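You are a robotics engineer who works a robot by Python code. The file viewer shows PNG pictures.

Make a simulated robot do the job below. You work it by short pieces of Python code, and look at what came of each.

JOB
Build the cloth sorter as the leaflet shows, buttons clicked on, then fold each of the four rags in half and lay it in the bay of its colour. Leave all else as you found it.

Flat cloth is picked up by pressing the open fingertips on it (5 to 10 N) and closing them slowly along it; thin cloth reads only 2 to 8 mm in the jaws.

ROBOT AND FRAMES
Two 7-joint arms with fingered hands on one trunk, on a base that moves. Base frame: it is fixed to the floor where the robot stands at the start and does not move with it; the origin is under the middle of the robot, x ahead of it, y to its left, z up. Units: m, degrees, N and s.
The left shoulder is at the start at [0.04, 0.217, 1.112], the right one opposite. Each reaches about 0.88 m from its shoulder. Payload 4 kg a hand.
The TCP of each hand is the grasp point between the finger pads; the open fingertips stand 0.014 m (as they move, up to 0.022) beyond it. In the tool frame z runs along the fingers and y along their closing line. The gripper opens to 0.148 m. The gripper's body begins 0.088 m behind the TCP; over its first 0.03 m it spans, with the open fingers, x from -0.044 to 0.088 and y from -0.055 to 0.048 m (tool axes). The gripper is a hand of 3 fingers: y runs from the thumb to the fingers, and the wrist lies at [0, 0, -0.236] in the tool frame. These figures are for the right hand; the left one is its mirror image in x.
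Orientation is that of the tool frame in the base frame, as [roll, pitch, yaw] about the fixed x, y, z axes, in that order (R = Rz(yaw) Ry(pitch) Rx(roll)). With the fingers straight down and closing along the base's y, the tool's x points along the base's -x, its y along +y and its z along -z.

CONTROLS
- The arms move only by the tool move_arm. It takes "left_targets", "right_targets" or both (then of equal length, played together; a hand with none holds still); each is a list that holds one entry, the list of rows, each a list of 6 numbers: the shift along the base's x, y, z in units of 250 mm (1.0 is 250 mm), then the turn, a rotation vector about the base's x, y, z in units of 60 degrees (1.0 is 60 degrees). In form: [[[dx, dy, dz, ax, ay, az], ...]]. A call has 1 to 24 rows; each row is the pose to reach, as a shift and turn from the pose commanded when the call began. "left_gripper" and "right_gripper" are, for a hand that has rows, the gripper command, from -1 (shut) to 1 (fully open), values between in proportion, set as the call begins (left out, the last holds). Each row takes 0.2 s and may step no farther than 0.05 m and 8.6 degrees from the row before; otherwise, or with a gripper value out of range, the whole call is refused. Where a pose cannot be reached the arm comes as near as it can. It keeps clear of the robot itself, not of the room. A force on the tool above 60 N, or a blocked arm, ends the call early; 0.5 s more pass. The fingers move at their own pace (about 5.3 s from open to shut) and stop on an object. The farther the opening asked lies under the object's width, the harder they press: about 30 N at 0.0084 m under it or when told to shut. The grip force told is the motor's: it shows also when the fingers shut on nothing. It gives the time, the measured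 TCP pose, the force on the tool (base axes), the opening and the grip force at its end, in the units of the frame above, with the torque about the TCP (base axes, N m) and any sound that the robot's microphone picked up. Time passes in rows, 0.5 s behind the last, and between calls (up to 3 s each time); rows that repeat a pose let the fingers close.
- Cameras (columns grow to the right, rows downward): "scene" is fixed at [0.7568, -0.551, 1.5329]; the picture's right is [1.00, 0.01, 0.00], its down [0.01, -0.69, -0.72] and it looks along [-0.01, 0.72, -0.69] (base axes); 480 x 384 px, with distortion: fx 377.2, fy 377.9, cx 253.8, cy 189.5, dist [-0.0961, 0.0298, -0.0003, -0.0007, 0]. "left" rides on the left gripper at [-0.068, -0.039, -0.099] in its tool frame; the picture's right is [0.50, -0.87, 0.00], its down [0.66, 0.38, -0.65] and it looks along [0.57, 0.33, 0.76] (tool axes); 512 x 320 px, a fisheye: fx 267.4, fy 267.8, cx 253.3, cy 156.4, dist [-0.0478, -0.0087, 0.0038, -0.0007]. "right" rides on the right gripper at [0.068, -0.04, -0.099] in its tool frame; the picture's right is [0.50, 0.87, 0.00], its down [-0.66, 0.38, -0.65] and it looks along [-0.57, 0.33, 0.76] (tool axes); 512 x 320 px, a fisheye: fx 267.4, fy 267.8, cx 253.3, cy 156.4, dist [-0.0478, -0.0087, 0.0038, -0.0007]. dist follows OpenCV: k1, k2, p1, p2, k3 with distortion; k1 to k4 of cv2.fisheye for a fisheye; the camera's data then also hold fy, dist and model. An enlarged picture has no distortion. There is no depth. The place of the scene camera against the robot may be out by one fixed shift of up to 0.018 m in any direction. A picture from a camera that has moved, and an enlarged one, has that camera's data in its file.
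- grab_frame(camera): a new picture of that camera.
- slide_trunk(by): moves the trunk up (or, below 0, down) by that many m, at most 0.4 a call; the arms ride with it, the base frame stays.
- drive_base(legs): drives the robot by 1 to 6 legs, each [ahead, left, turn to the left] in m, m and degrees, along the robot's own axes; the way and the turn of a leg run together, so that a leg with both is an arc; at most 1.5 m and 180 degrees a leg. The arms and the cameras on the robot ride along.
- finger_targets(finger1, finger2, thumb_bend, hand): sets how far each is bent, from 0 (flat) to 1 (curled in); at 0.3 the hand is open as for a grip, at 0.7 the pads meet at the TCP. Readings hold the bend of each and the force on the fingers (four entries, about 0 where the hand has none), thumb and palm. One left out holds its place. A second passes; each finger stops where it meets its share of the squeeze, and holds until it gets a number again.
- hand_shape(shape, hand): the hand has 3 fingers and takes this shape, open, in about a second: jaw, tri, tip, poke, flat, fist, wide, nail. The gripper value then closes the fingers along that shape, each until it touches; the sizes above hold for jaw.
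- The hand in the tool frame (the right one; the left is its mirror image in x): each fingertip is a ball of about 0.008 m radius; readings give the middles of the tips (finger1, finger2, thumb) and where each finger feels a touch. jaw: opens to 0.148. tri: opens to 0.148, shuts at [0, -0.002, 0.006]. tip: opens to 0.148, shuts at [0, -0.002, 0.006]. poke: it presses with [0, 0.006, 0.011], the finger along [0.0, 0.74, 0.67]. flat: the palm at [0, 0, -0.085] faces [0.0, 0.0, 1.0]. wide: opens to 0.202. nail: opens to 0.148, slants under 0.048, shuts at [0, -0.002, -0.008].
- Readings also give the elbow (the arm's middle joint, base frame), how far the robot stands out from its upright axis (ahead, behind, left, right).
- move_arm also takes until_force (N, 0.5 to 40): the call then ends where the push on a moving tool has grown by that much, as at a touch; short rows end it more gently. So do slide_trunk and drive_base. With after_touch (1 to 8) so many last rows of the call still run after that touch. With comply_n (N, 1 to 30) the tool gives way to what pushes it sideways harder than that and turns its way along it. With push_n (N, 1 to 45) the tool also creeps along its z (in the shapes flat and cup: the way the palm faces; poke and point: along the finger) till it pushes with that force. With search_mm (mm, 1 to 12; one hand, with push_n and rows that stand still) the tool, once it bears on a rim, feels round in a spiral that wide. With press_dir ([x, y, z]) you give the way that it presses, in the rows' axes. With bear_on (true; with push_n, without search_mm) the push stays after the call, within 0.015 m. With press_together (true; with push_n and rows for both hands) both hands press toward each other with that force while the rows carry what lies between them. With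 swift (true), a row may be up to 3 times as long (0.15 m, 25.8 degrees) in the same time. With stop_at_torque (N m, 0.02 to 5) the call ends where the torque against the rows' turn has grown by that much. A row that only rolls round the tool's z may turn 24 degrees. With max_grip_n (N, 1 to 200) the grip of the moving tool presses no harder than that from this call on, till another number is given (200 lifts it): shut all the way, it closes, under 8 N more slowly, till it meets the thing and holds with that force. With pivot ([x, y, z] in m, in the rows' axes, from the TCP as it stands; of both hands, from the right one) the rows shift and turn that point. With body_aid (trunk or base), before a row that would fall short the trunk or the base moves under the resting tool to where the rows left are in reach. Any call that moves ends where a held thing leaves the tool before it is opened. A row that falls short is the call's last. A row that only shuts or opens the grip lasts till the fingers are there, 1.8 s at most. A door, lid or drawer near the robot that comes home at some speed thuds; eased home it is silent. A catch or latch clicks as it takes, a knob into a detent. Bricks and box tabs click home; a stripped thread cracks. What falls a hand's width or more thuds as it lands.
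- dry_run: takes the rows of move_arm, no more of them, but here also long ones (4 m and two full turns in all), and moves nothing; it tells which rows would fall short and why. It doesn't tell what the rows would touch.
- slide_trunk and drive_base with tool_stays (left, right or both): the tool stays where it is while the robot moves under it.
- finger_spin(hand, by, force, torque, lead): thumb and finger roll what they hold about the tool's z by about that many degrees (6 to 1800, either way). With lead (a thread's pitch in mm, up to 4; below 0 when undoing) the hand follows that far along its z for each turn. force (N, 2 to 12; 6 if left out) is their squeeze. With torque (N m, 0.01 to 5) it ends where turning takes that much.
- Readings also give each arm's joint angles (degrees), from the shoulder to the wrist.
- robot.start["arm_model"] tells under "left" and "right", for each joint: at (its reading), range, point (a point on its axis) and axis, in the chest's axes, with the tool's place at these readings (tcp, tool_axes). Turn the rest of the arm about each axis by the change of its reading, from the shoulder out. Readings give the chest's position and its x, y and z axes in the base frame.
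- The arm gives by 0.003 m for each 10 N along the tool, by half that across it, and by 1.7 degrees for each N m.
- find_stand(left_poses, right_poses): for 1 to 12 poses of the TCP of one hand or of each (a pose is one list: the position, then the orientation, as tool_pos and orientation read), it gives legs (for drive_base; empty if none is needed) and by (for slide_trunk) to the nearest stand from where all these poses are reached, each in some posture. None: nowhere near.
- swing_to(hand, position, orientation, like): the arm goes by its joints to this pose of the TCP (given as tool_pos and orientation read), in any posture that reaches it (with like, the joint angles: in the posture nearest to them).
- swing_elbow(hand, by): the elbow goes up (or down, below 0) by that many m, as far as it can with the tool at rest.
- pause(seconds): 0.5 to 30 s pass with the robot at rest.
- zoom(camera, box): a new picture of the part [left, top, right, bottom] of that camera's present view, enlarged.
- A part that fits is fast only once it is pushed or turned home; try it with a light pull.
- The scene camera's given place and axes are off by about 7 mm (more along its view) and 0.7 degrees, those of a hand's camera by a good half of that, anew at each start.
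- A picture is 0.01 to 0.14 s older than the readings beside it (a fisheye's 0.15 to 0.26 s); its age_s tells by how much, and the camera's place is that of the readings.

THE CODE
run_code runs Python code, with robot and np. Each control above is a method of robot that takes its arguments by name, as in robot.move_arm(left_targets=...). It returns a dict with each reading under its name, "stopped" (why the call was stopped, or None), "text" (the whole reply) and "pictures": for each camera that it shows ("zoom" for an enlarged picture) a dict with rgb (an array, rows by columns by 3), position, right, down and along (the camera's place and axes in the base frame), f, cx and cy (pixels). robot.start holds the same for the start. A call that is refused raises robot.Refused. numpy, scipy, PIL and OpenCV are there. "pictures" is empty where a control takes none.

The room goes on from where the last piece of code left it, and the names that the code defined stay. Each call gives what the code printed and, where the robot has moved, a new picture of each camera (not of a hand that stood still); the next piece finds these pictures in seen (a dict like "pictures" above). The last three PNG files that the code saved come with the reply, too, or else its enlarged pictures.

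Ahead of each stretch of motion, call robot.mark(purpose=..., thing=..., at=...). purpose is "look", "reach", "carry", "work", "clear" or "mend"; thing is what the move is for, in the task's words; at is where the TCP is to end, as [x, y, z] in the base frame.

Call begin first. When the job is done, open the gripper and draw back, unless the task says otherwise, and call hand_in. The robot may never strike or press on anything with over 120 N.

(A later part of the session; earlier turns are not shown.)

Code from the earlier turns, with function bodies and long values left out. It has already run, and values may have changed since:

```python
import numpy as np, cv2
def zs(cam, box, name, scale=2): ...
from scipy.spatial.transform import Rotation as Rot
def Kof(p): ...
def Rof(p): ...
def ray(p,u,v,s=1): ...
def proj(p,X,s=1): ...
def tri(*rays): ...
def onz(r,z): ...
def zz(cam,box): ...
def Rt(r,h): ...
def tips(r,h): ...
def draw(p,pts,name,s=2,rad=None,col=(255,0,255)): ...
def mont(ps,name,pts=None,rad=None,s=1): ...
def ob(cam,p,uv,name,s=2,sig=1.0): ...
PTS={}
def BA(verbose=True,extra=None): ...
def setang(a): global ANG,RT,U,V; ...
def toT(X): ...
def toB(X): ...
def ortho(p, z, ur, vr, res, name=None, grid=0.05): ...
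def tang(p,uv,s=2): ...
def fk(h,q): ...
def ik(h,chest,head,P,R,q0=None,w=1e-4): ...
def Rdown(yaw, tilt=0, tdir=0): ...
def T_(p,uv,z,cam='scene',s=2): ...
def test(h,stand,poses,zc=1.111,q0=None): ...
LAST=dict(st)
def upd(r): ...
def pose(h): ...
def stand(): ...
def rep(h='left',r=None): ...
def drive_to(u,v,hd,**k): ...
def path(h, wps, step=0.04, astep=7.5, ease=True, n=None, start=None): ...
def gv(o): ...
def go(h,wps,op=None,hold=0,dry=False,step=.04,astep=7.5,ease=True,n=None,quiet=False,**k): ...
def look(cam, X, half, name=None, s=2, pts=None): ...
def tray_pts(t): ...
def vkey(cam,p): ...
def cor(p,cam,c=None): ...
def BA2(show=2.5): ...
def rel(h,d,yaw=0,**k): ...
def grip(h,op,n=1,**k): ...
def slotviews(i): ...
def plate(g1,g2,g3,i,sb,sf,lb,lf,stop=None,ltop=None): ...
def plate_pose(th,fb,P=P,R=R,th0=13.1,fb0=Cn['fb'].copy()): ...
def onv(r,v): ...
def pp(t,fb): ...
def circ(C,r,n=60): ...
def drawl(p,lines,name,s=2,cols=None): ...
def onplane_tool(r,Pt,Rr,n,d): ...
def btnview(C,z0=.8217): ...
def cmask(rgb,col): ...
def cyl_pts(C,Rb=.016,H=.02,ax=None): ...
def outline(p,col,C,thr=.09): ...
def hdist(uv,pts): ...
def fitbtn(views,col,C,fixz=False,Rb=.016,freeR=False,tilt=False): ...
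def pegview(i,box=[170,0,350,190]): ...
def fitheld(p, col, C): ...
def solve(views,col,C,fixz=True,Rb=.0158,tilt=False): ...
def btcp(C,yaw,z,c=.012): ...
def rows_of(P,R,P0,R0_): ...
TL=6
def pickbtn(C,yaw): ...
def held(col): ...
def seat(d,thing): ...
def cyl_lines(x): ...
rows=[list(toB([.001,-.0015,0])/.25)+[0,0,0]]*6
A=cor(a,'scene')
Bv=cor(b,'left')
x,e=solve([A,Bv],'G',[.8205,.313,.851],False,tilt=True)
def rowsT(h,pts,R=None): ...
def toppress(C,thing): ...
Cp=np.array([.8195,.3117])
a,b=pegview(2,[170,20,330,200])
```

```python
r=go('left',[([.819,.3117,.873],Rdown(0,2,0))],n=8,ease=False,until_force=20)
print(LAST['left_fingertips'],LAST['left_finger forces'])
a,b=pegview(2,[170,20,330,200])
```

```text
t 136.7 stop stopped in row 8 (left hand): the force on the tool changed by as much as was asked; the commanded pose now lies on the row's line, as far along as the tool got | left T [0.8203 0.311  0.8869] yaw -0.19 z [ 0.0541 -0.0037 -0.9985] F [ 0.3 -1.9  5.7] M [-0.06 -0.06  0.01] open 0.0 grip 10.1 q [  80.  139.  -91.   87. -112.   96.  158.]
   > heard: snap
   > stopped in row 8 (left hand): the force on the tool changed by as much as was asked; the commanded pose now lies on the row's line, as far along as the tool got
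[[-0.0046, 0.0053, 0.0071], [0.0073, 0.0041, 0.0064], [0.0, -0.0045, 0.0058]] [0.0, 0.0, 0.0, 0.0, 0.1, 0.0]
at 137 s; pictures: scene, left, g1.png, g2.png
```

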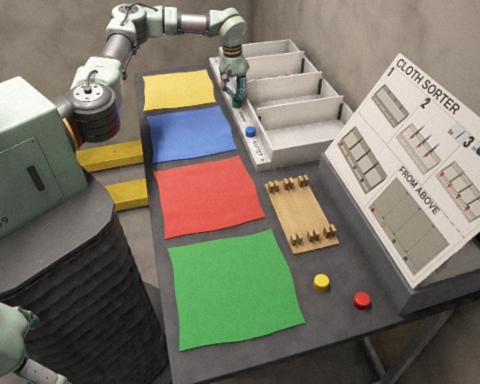

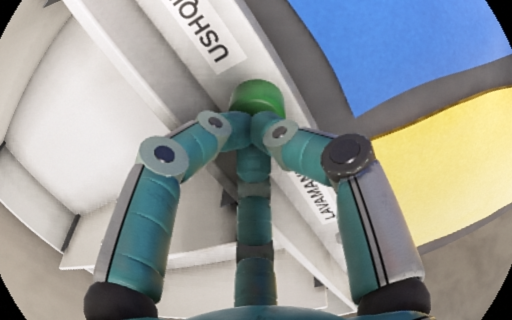

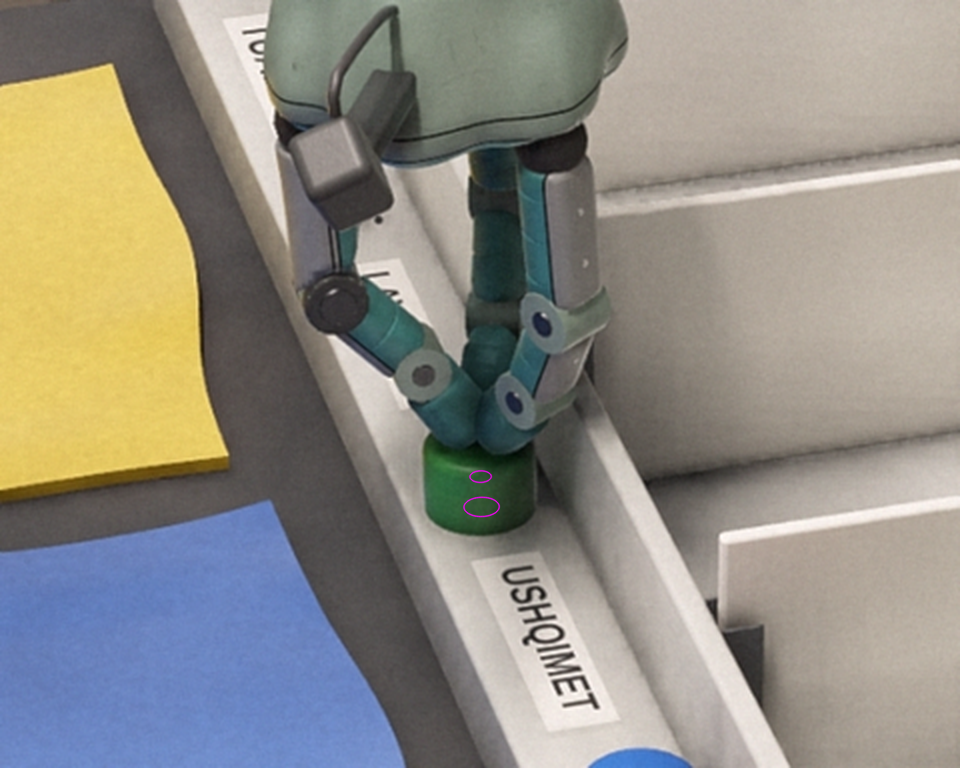

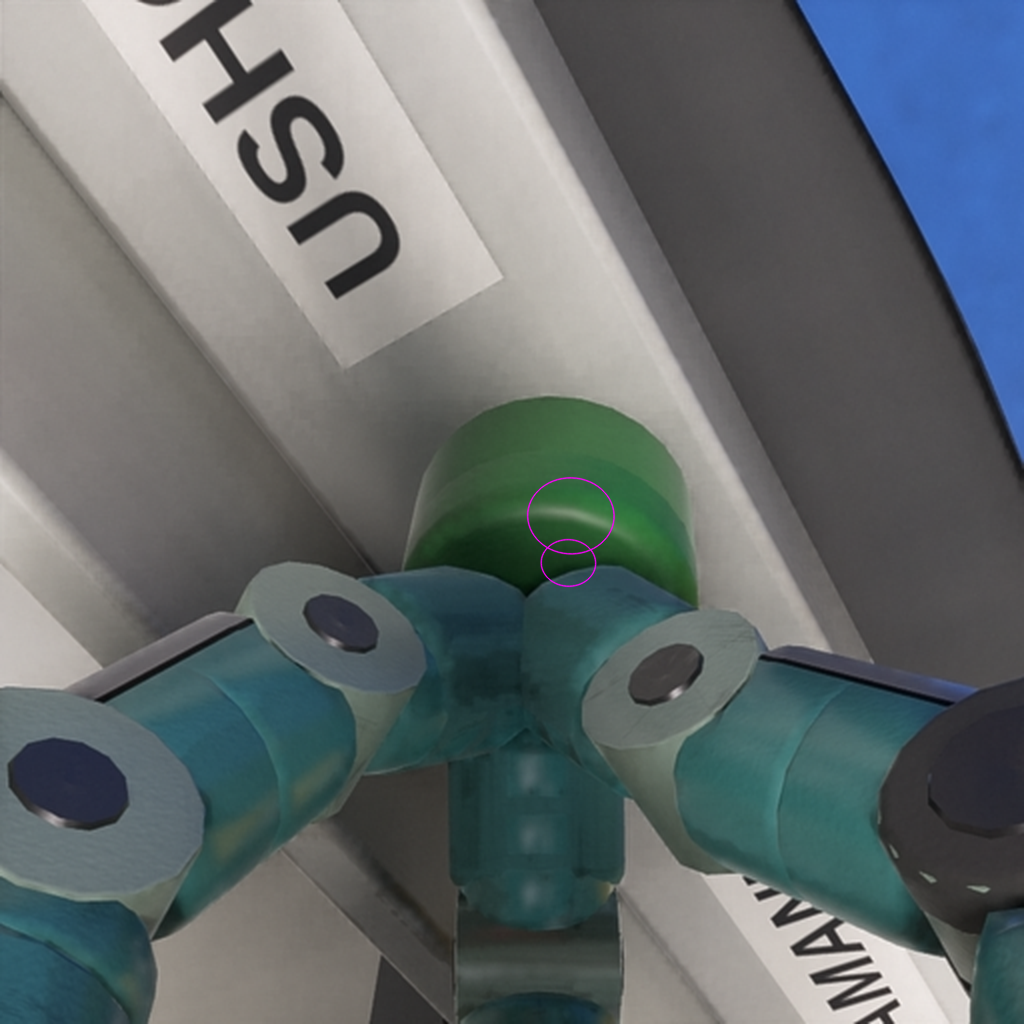

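```python
Cy=toT(PTS['bY'])[:2]+[-.0005,-.003]; YW=285
robot.mark(purpose='reach',thing='yellow button',at=toB(btcp(Cy,YW,.8408)).tolist())
W=[([.816,.308,.915],Rdown(0,2,0)),([.805,.24,.945],Rdown(353,3,353)),([.80,-.05,.95],Rdown(320,TL,320)),([.82,-.32,.925],Rdown(290,TL,290)),(btcp(Cy,YW,.885),Rdown(YW,TL,YW))]
r=go('left',W,op=.052,step=.045,max_grip_n=30)
r=upd(robot.finger_targets(thumb_bend=.675,hand='left')); rep(); print(LAST['left_fingertips'])
a,b=btnview(Cy); x,e=solve([cor(b,'left')],'Y',[Cy[0],Cy[1],.8207]); print(x,e,Cy)
```

```text
t 143.0 stop None | left T [ 0.8271 -0.3718  0.8831] yaw -74.78 z [ 0.0209 -0.0901 -0.9957] F [ 0.2 -0.3  0.2] M [0.03 0.03 0.02] open 0.052 grip 0.2 q [-49. 146.  10.  90. -54.  49. 163.]
t 143.9 stop None | left T [ 0.827  -0.3719  0.8832] yaw -74.88 z [ 0.0216 -0.0934 -0.9954] F [ 0.1 -0.   0.3] M [-0.    0.03  0.03] open 0.0275 grip 0.0 q [-49. 146.  10.  90. -54.  48. 163.]
[[-0.0293, 0.0168, 0.0055], [0.029, 0.0173, 0.0067], [0.0007, -0.0138, 0.0058]]
[ 0.8309 -0.3834  0.8207  0.      0.    ] 1.0894525039335576 [ 0.8305 -0.3845]
at 144 s; pictures: scene, left, g1.png, g2.png
```

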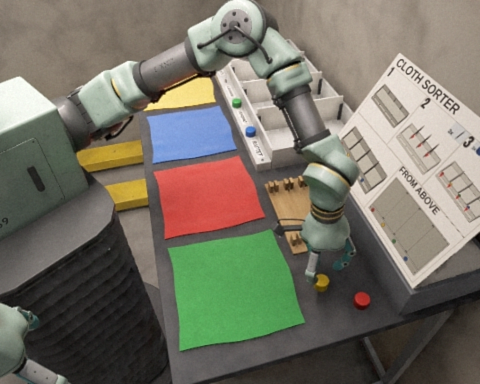

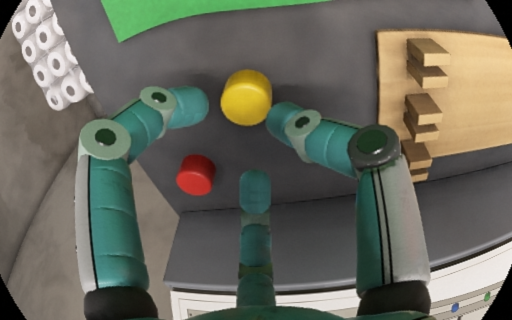

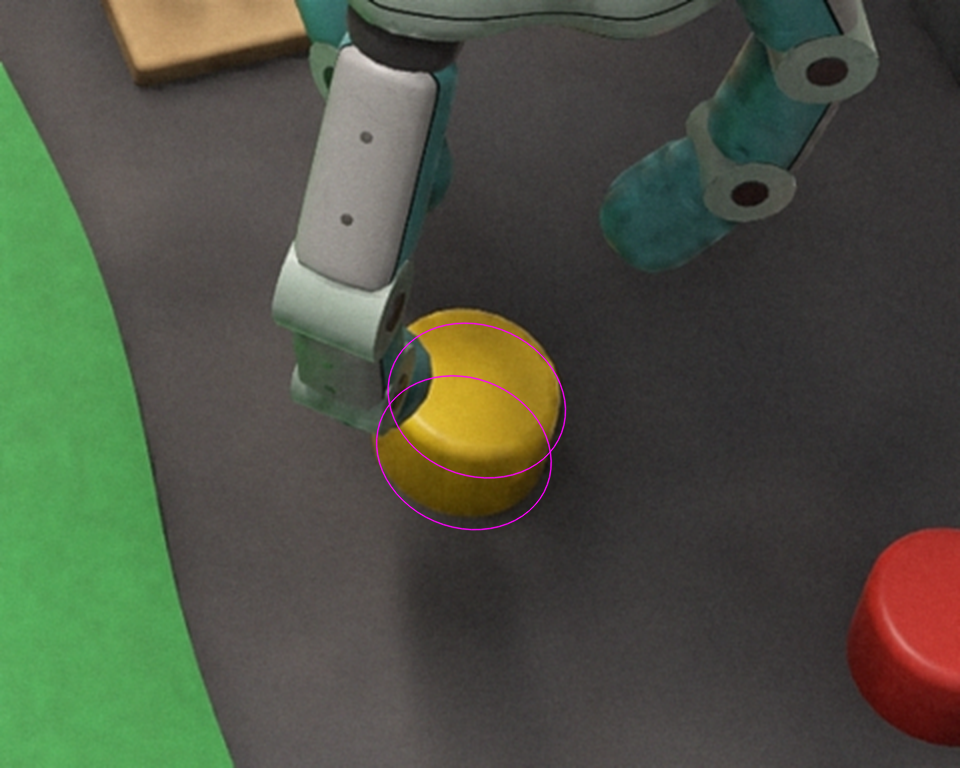

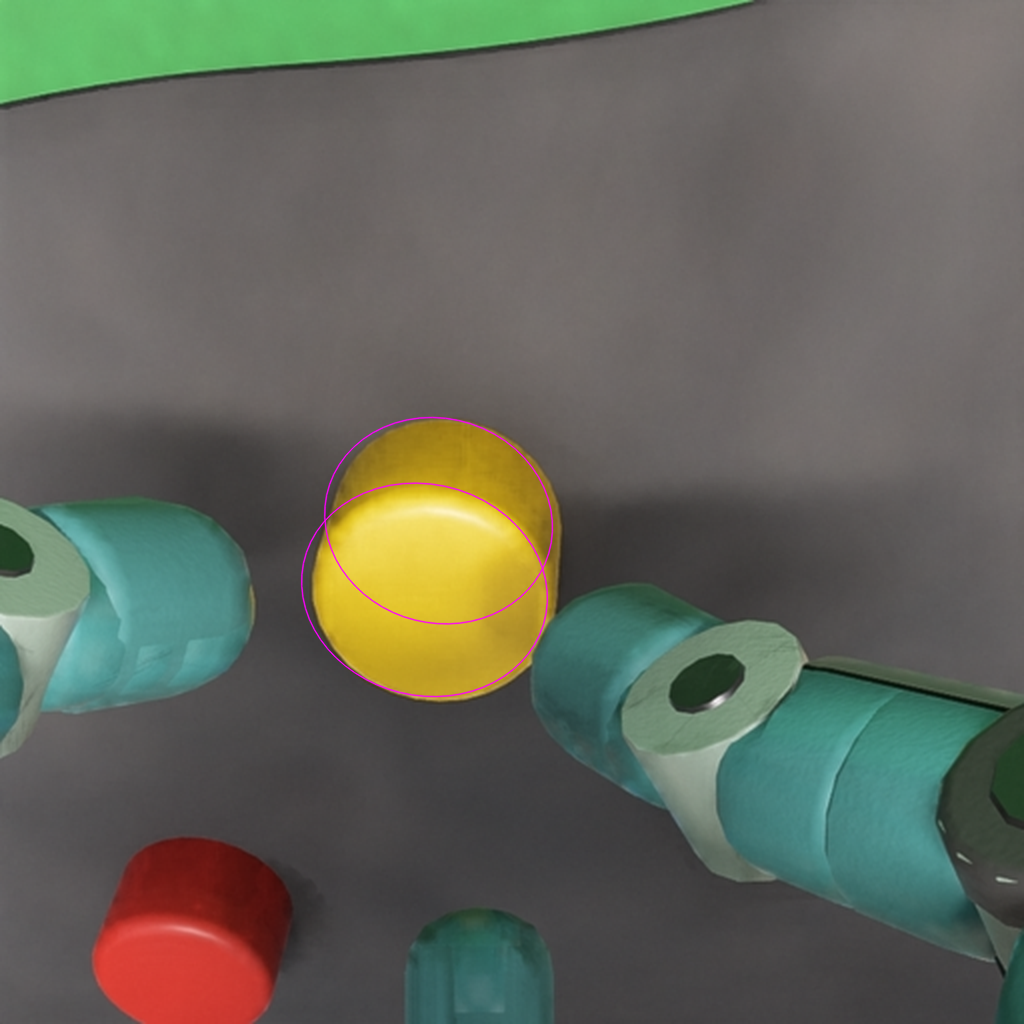

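```python
def pickbtn(C,yaw,sq=.66):
    R=Rdown(yaw,TL,yaw)
    r=go('left',[(btcp(C,yaw,.864,.0127),R),(btcp(C,yaw,.8408,.0127),R)],step=.012,astep=3)
    if np.linalg.norm(LAST['left_ft_force'])>2.5: return False
    r=upd(robot.finger_targets(finger1=sq,finger2=sq,hand='left')); rep()
    print(LAST['left_bend'],LAST['left_fingertips'],LAST['left_finger forces']); return True
Cy=x[:2].copy(); pickbtn(Cy,YW)
a,b=btnview(Cy)
pk=toT(PTS['peg3'])
Wc=[(btcp(Cy,YW,.875),Rdown(YW,TL,YW)),([.82,-.31,.925],Rdown(YW,TL,YW)),([.80,0,.95],Rdown(300,TL,300)),([.80,.27,.95],Rdown(330,TL,330)),([pk[0]-.009,pk[1],.938],Rdown(360,TL,0))]
go('left',Wc+[([pk[0]-.009,pk[1],.868],None)],dry=True)
```

```text
t 145.6 stop None | left T [ 0.8276 -0.3712  0.8408] yaw -74.92 z [ 0.0292 -0.095  -0.995 ] F [-0.1 -0.2  0.5] M [ 0.05 -0.02  0.02] open 0.0275 grip 0.1 q [-54. 147.  10.  90. -54.  42. 166.]
t 146.7 stop None | left T [ 0.8281 -0.3729  0.8429] yaw -75.03 z [ 0.033  -0.103  -0.9941] F [ 1.  -1.8  3.9] M [-0.02 -0.06  0.02] open 0.0166 grip 9.1 q [-54. 146.  10.  90. -54.  42. 166.]
   > left_touch: [[-0.0147, 0.0099, 0.0096], [0.0155, 0.0094, 0.0096], [-0.0004, -0.0078, 0.0083]]
[0.61, 0.61, 0.67] [[-0.0216, 0.0097, 0.0085], [0.0207, 0.0091, 0.0096], [0.0007, -0.0138, 0.0058]] [7.9, 8.8, 0.0, 0.2, 0.4, 0.0]
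28 rows: every row is in reach
left fingertips at the last pose, as now bent (base frame): [[0.653, 0.675, 0.857], [0.641, 0.715, 0.857], [0.625, 0.688, 0.858]]
at 147 s; pictures: scene, left, g1.png, g2.png
```

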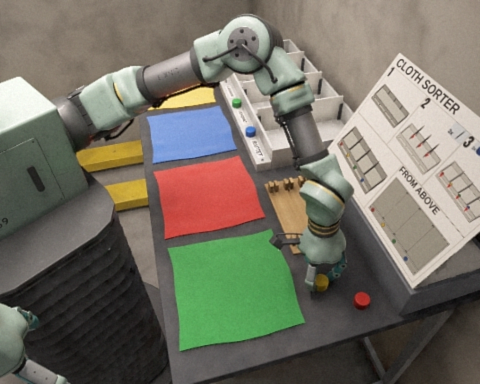

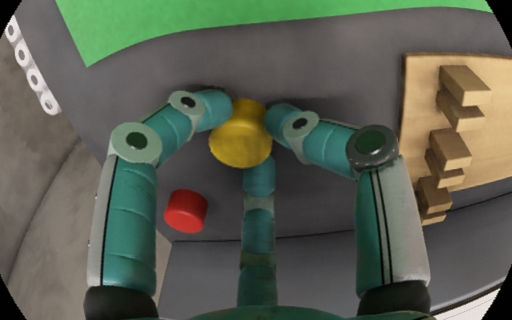

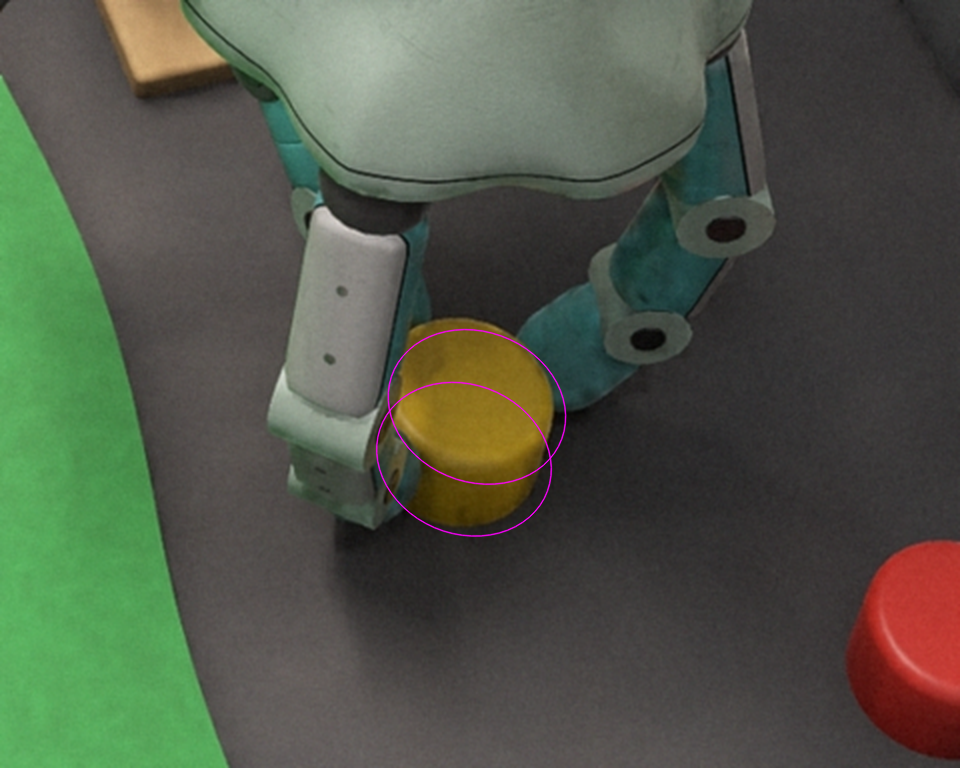

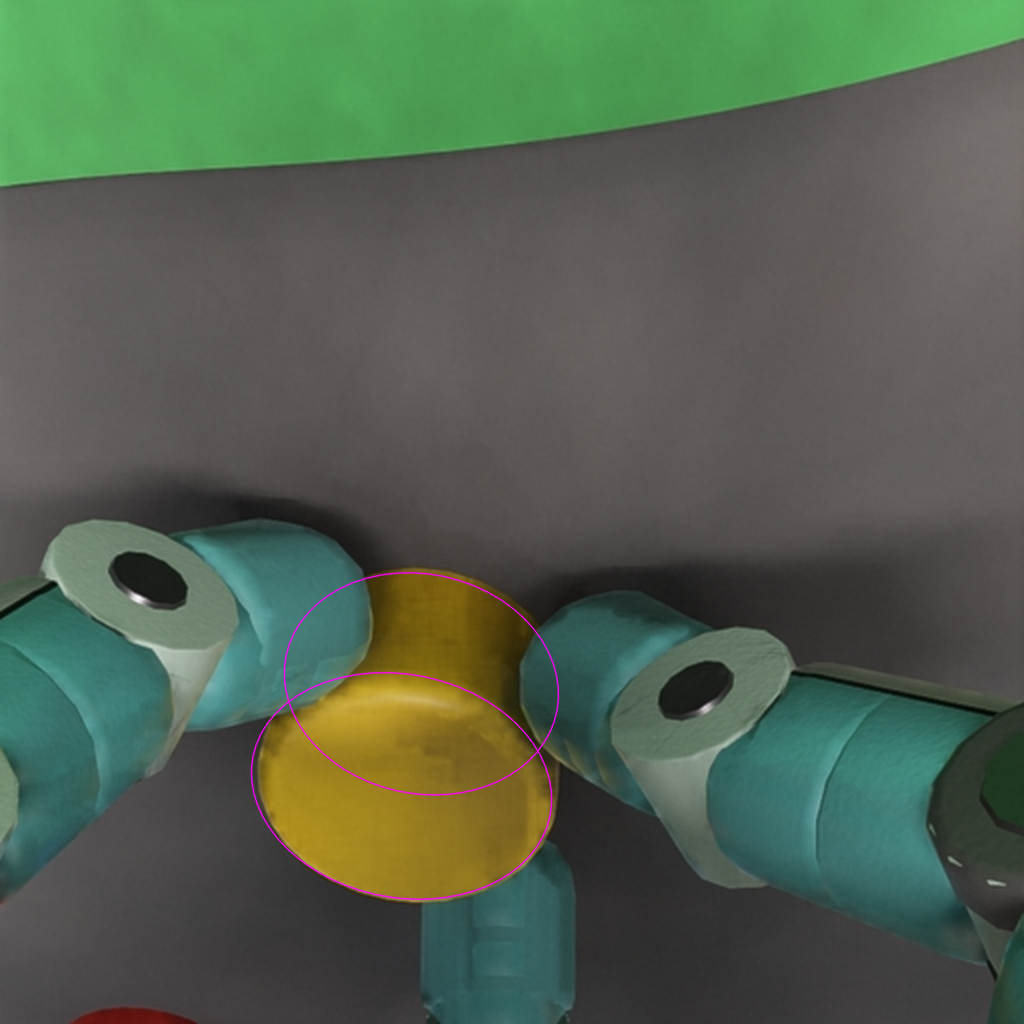

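```python
robot.mark(purpose='carry',thing='yellow button',at=toB([pk[0]-.009,pk[1],.871]).tolist())
r=go('left',Wc,step=.045,hold=2)
print(LAST['left_bend'],LAST['left_fingertips'],LAST['left_finger forces'])
a,b=pegview(3); held('Y')
```

```text
t 152.7 stop None | left T [0.8082 0.4813 0.9356] yaw 0.18 z [ 0.0993  0.0038 -0.995 ] F [ 0.2 -0.8 -0.4] M [0.12 0.02 0.03] open 0.0166 grip 8.1 q [  58.  130. -118.   41.  -55.   85.  112.]
   > left_touch: [[-0.0159, 0.0092, 0.0095], [0.0157, 0.009, 0.01], [-0.0003, -0.008, 0.0082]]
[0.61, 0.61, 0.67] [[-0.0216, 0.0097, 0.0085], [0.0212, 0.0089, 0.0099], [0.0007, -0.0138, 0.0058]] [7.4, 7.7, 0.0, 0.1, 0.7, 0.0]
expected [0.8178 0.4813 0.9147]
hand (array([0.8153, 0.4804, 0.9147, 0.    , 0.    ]), np.float64(0.5739021270545024))
scene (array([0.8145, 0.4791, 0.9147, 0.    , 0.    ]), np.float64(0.532836415915682))
both (array([0.8156, 0.4809, 0.9141, 0.0105, 0.0014]), np.float64(0.463719834995004))
at 153 s; pictures: scene, left, g1.png, g2.png
```

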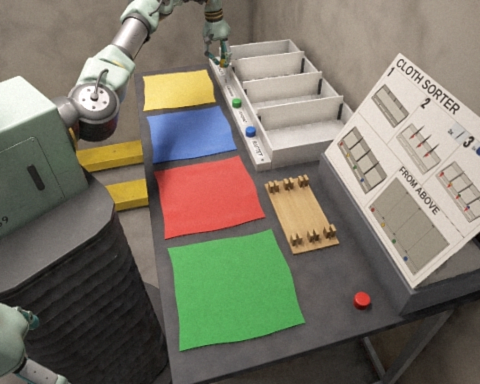

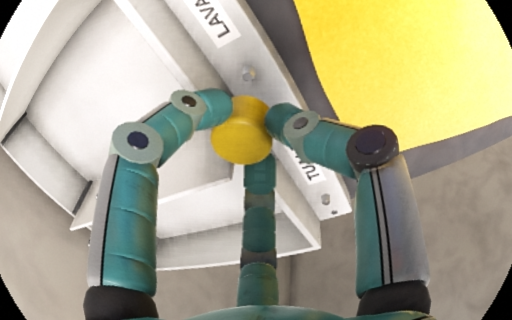

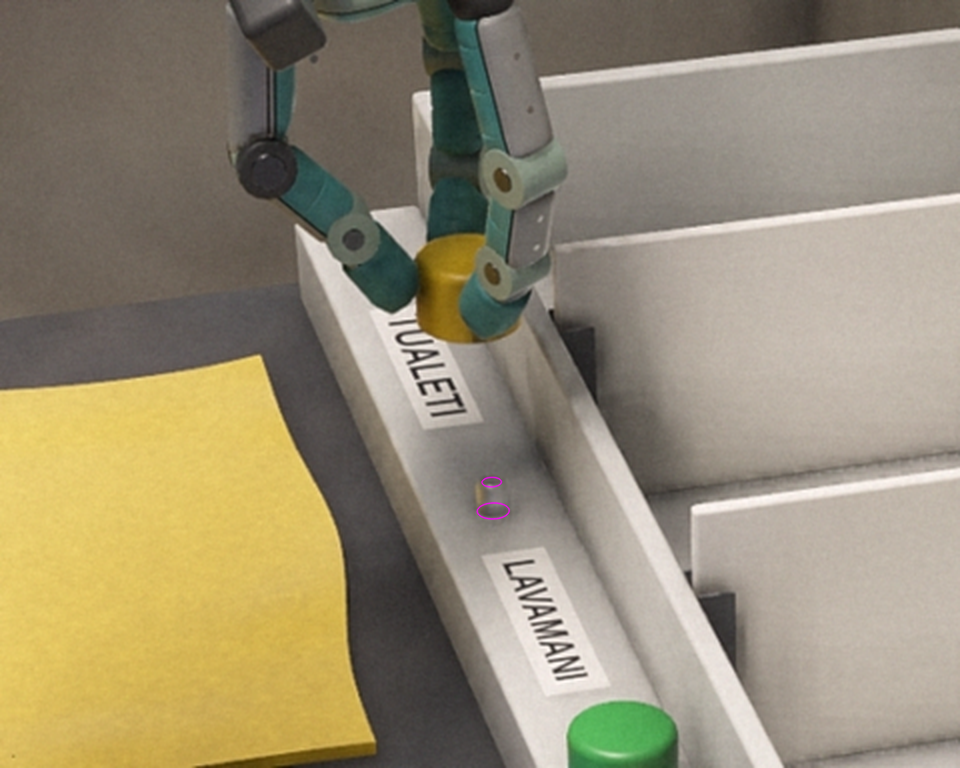

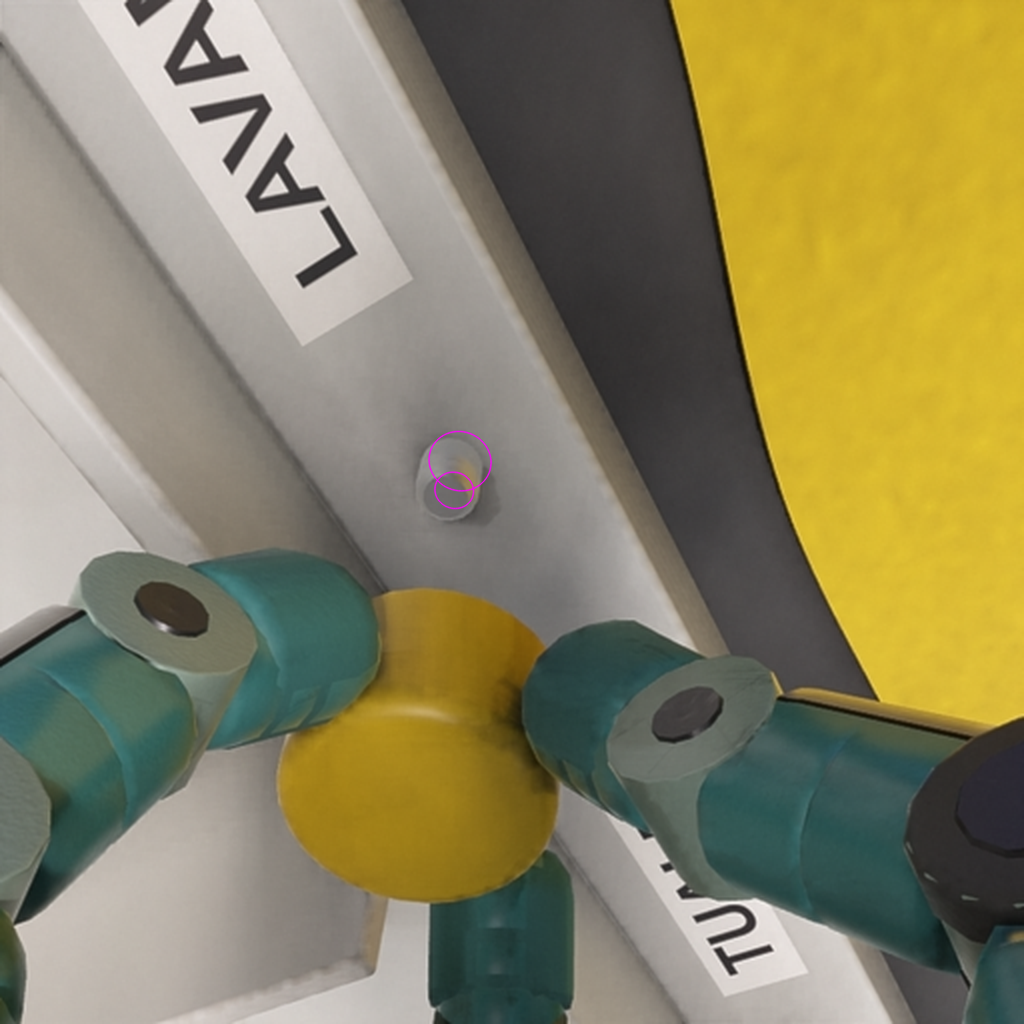

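```python
Bv=cor(b,'left'); print(toT(onz(ray(Bv,446,499,2),.8615)),toT(onz(ray(Bv,453,466,2),.8497)),toT(PTS['peg3']))
P,R=pose('left'); P=toT(P); d=np.array([.8188-.8155,.4793-.4807])
r=go('left',[([P[0]+d[0],P[1]+d[1],.905],None),([P[0]+d[0],P[1]+d[1],.886],None)],step=.015,hold=1)
a,b=pegview(3,[170,20,330,200]); held('Y')
```

```text
[0.8193 0.4793 0.8615] [0.8195 0.4795 0.8497] [0.8182 0.4793 0.8596]
t 154.5 stop None | left T [0.8119 0.4806 0.8863] yaw 0.18 z [ 0.0993  0.0038 -0.995 ] F [ 0.1 -0.3  0.1] M [0.03 0.02 0.03] open 0.0166 grip 8.6 q [  64.  128. -123.   42.  -55.   79.  115.]
   > left_touch: [[-0.016, 0.0086, 0.0103], [0.015, 0.008, 0.0106], [-0.0015, -0.0086, 0.0078]]
expected [0.8216 0.4806 0.8654]
hand (array([0.8191, 0.4796, 0.8654, 0.    , 0.    ]), np.float64(0.4898595534107244))
scene (array([0.8176, 0.4774, 0.8654, 0.    , 0.    ]), np.float64(1.151100406884158))
both (array([ 0.8194,  0.4795,  0.8654, -0.0054, -0.0319]), np.float64(0.4748765814844802))
at 155 s; pictures: scene, left, g1.png, g2.png
```

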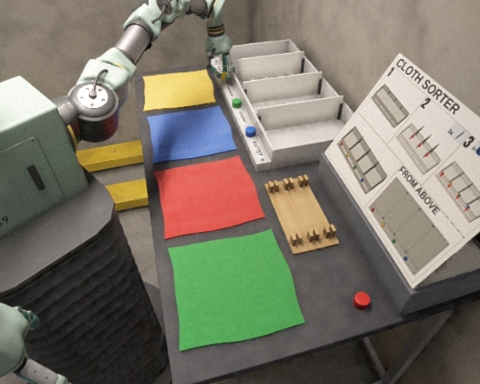

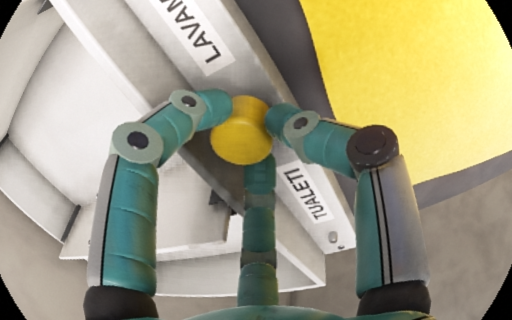

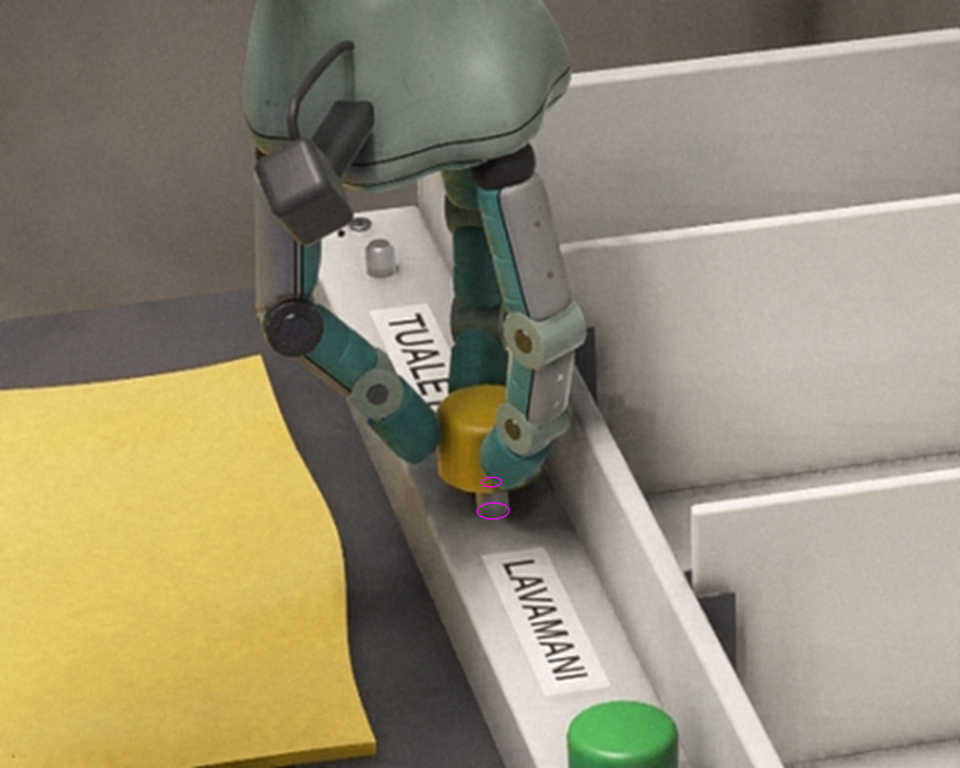

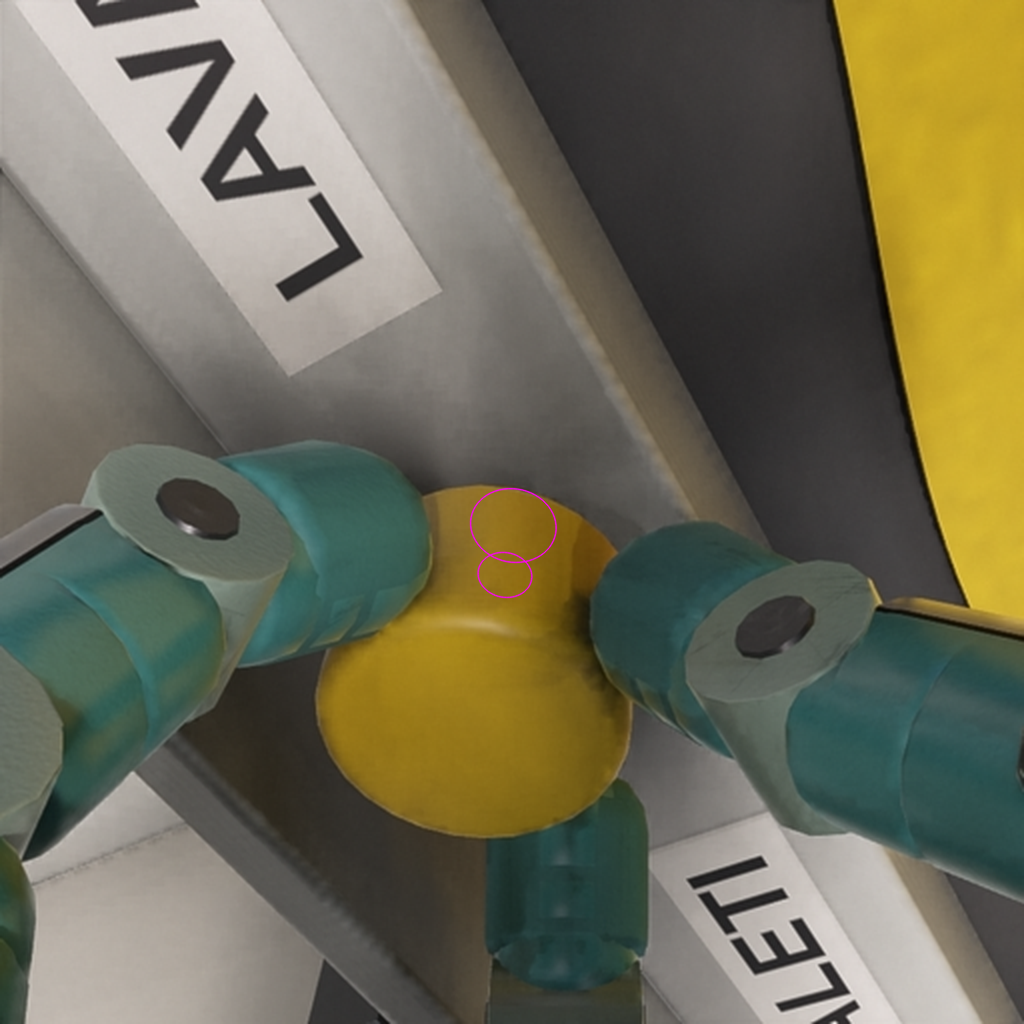

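```python
robot.mark(purpose='work',thing='yellow button onto its peg',at=toB([.8117,.4806,.870]).tolist())
r=rel('left',[-.0003,0,-.020],n=7,ease=False,until_force=9)
print(LAST['left_bend'],LAST['left_fingertips'],LAST['left_finger forces'])
a,b=pegview(3,[170,40,330,200])
x,e=solve([cor(a,'scene'),cor(b,'left')],'Y',[.819,.4795,.851],False,tilt=True); print(x,np.degrees(x[3:]),e)
```

```text
t 156.8 stop stopped in row 7 (left hand): the force on the tool changed by as much as was asked; the commanded pose now lies on the row's line, as far along as the tool got | left T [0.8121 0.4795 0.8728] yaw 0.18 z [ 0.101   0.0038 -0.9949] F [-0.9 -2.6  3.5] M [-0.01 -0.09  0.02] open 0.0169 grip 9.0 q [  66.  127. -124.   42.  -55.   78.  116.]
   > left_touch: [[-0.0168, 0.0082, 0.0106], [0.0154, 0.0081, 0.0095], [-0.0017, -0.0076, 0.008]]
   > heard: snap
   > stopped in row 7 (left hand): the force on the tool changed by as much as was asked; the commanded pose now lies on the row's line, as far along as the tool got
[0.61, 0.62, 0.67] [[-0.0213, 0.0083, 0.0098], [0.0199, 0.0083, 0.0087], [0.0, -0.0151, 0.006]] [9.7, 7.8, 0.0, 0.0, 1.2, 0.1]
[ 0.8197  0.4783  0.852   0.0086 -0.0441] [ 0.49   -2.5256] 0.3746812678051583
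at 157 s; pictures: scene, left, g1.png, g2.png
```

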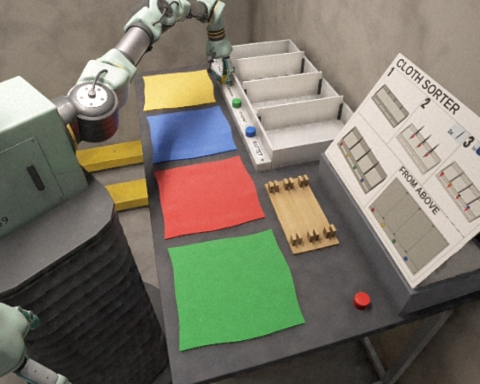

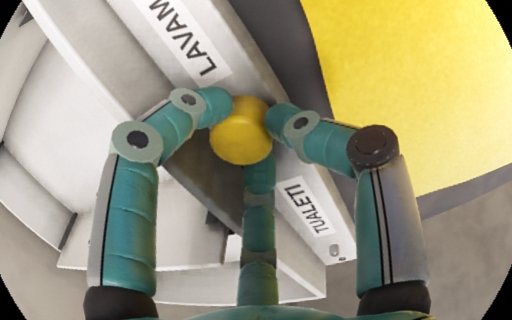

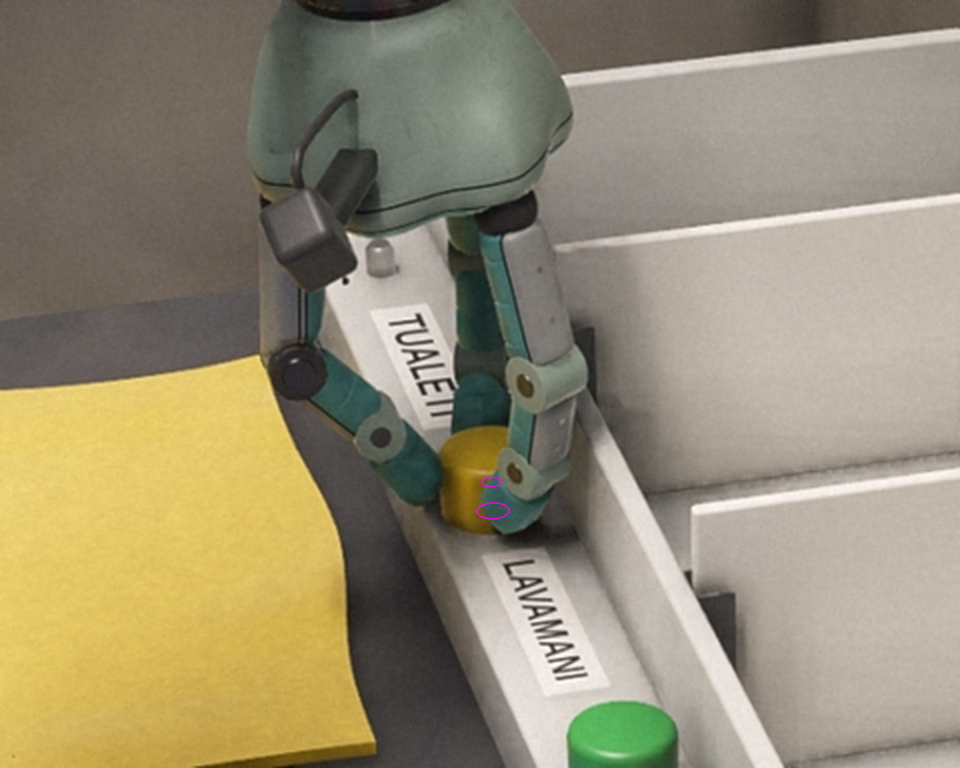

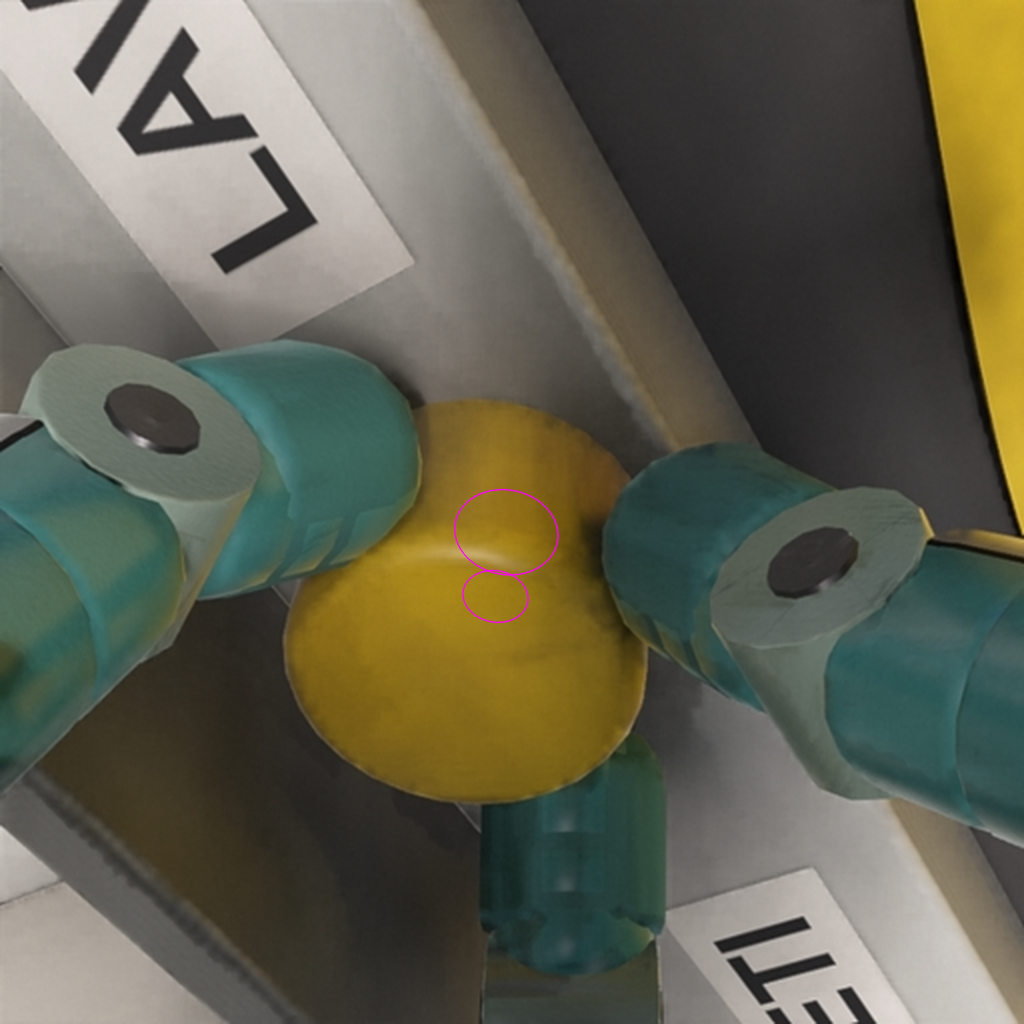

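```python
r=rel('left',[0,-.0005,.004],n=2,hold=2); print(LAST.get('left_mean force'),LAST['left_finger forces'])
a,b=pegview(3,[170,40,330,200])
x,e=solve([cor(a,'scene'),cor(b,'left')],'Y',[.819,.4795,.851],False,tilt=True); print(x,np.degrees(x[3:]),e)
Cr=toT(PTS['bR'])[:2]+[-.0003,-.0025]; YW=240
W=[([.80,.44,.935],Rdown(352,TL,352)),([.795,.25,.95],Rdown(322,TL,322)),([.80,-.05,.95],Rdown(280,TL,280)),([.87,-.36,.93],Rdown(246,TL,246)),(btcp(Cr,YW,.885),Rdown(YW,TL,YW))]
go('left',W+[(btcp(Cr,YW,.84),None)],dry=True)
```

```text
t 157.8 stop None | left T [0.8118 0.4796 0.874 ] yaw 0.08 z [ 0.0993  0.0036 -0.995 ] F [ 0.4 -1.6 -3.3] M [ 0.08 -0.04  0.  ] open 0.0171 grip 7.0 q [  65.  128. -124.   42.  -55.   78.  116.]
   > left_touch: [[-0.017, 0.0083, 0.0102], [0.0142, 0.0076, 0.0107], [-0.0007, -0.008, 0.0082]]
[0.75, -1.36, -2.47] [7.2, 6.2, 0.0, 0.0, 0.6, 0.1]
[ 0.8195  0.4781  0.852   0.01   -0.0367] [ 0.5702 -2.1034] 0.4552594759680346
28 rows: every row is in reach
left fingertips at the last pose, as now bent (base frame): [[0.965, -0.167, 0.832], [1.006, -0.177, 0.832], [0.992, -0.15, 0.833]]
at 158 s; pictures: scene, g1.png, g2.png
```

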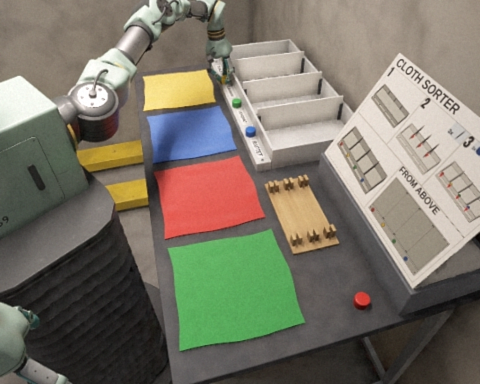

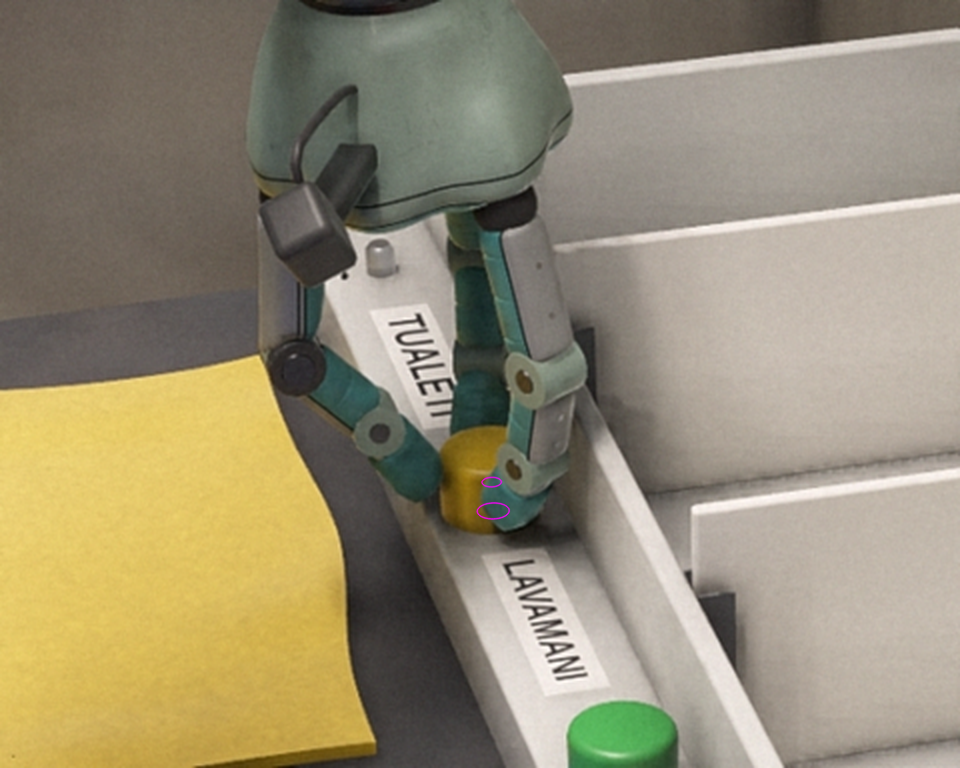

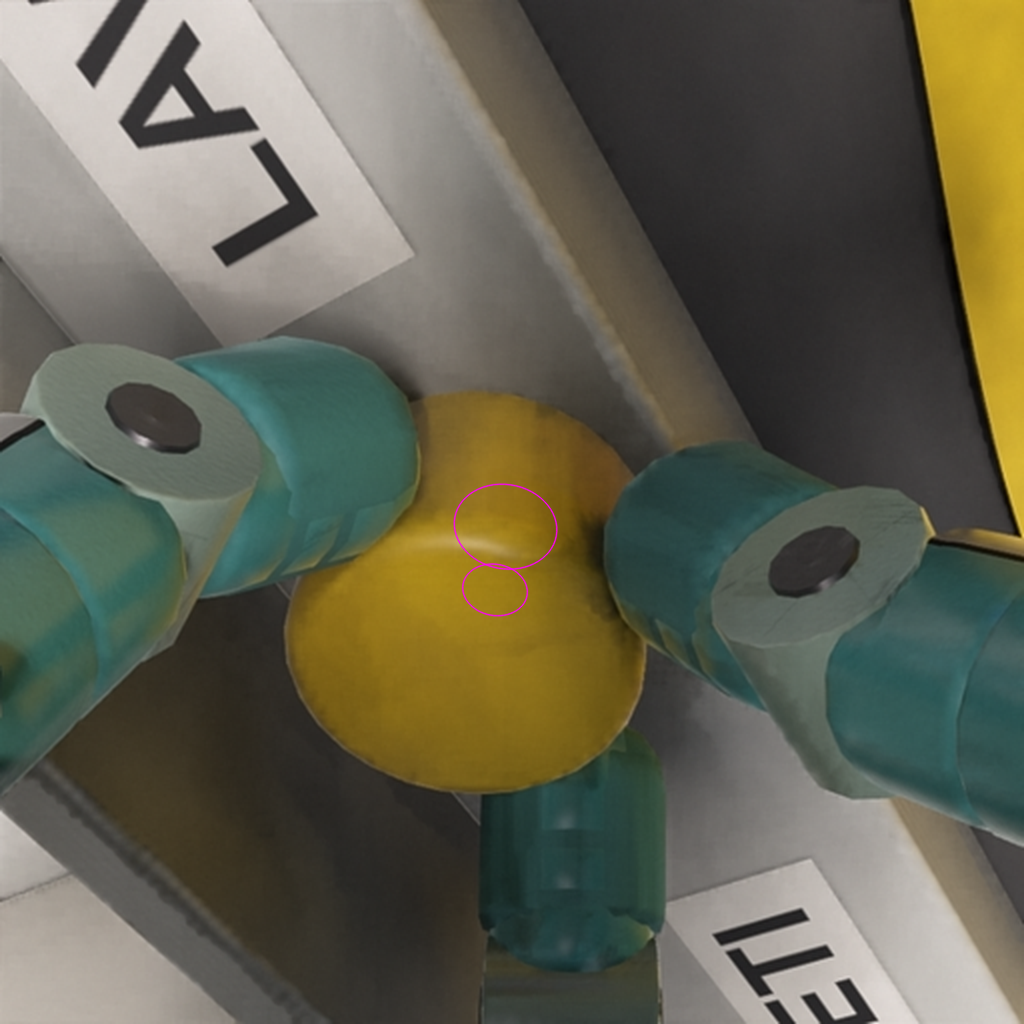

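```python
def letgo(thing):
    P=toT(pose('left')[0]); robot.mark(purpose='clear',thing=thing,at=toB([P[0]-.008,P[1],.905]).tolist())
    r=upd(robot.move_arm(left_targets=[rowsT('left',[P+[-.001,0,-.002],P+[-.003,0,-.002],P+[-.005,0,.002],P+[-.007,0,.013],P+[-.008,0,.033]])],left_gripper=gv(.052))); rep()
letgo('yellow button')
robot.mark(purpose='reach',thing='red button',at=toB(btcp(Cr,YW,.8408)).tolist())
r=go('left',W,step=.045)
r=upd(robot.finger_targets(thumb_bend=.675,hand='left')); rep(); print(LAST['left_fingertips'])
a,b=btnview(Cr); x,e=solve([cor(b,'left')],'R',[Cr[0],Cr[1],.8207]); print(x,e,Cr)
```

```text
t 159.4 stop None | left T [0.8033 0.4793 0.9082] yaw 0.18 z [ 0.0993  0.0038 -0.995 ] F [ 0.1 -0.6 -0.6] M [0.07 0.01 0.01] open 0.0502 grip 0.1 q [  60.  130. -120.   45.  -54.   80.  115.]
t 166.3 stop None | left T [ 0.9011 -0.439   0.8851] yaw -120.16 z [-0.0586 -0.0868 -0.9945] F [-0.   0.3  0.4] M [-0.04  0.    0.03] open 0.05 grip 0.1 q [  88.   41.  -82.   46. -126.  110.   89.]
t 167.1 stop None | left T [ 0.9014 -0.4393  0.885 ] yaw -120.17 z [-0.0571 -0.0877 -0.9945] F [0.  0.1 0.4] M [-0.01  0.    0.03] open 0.0272 grip 0.2 q [  88.   41.  -82.   47. -126.  110.   89.]
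[[-0.0293, 0.0166, 0.0054], [0.0299, 0.0169, 0.0059], [0.0002, -0.0131, 0.0062]]
[ 0.8937 -0.4492  0.8207  0.      0.    ] 0.785689890383594 [ 0.8946 -0.4491]
at 167 s; pictures: scene, left, g1.png, g2.png
```

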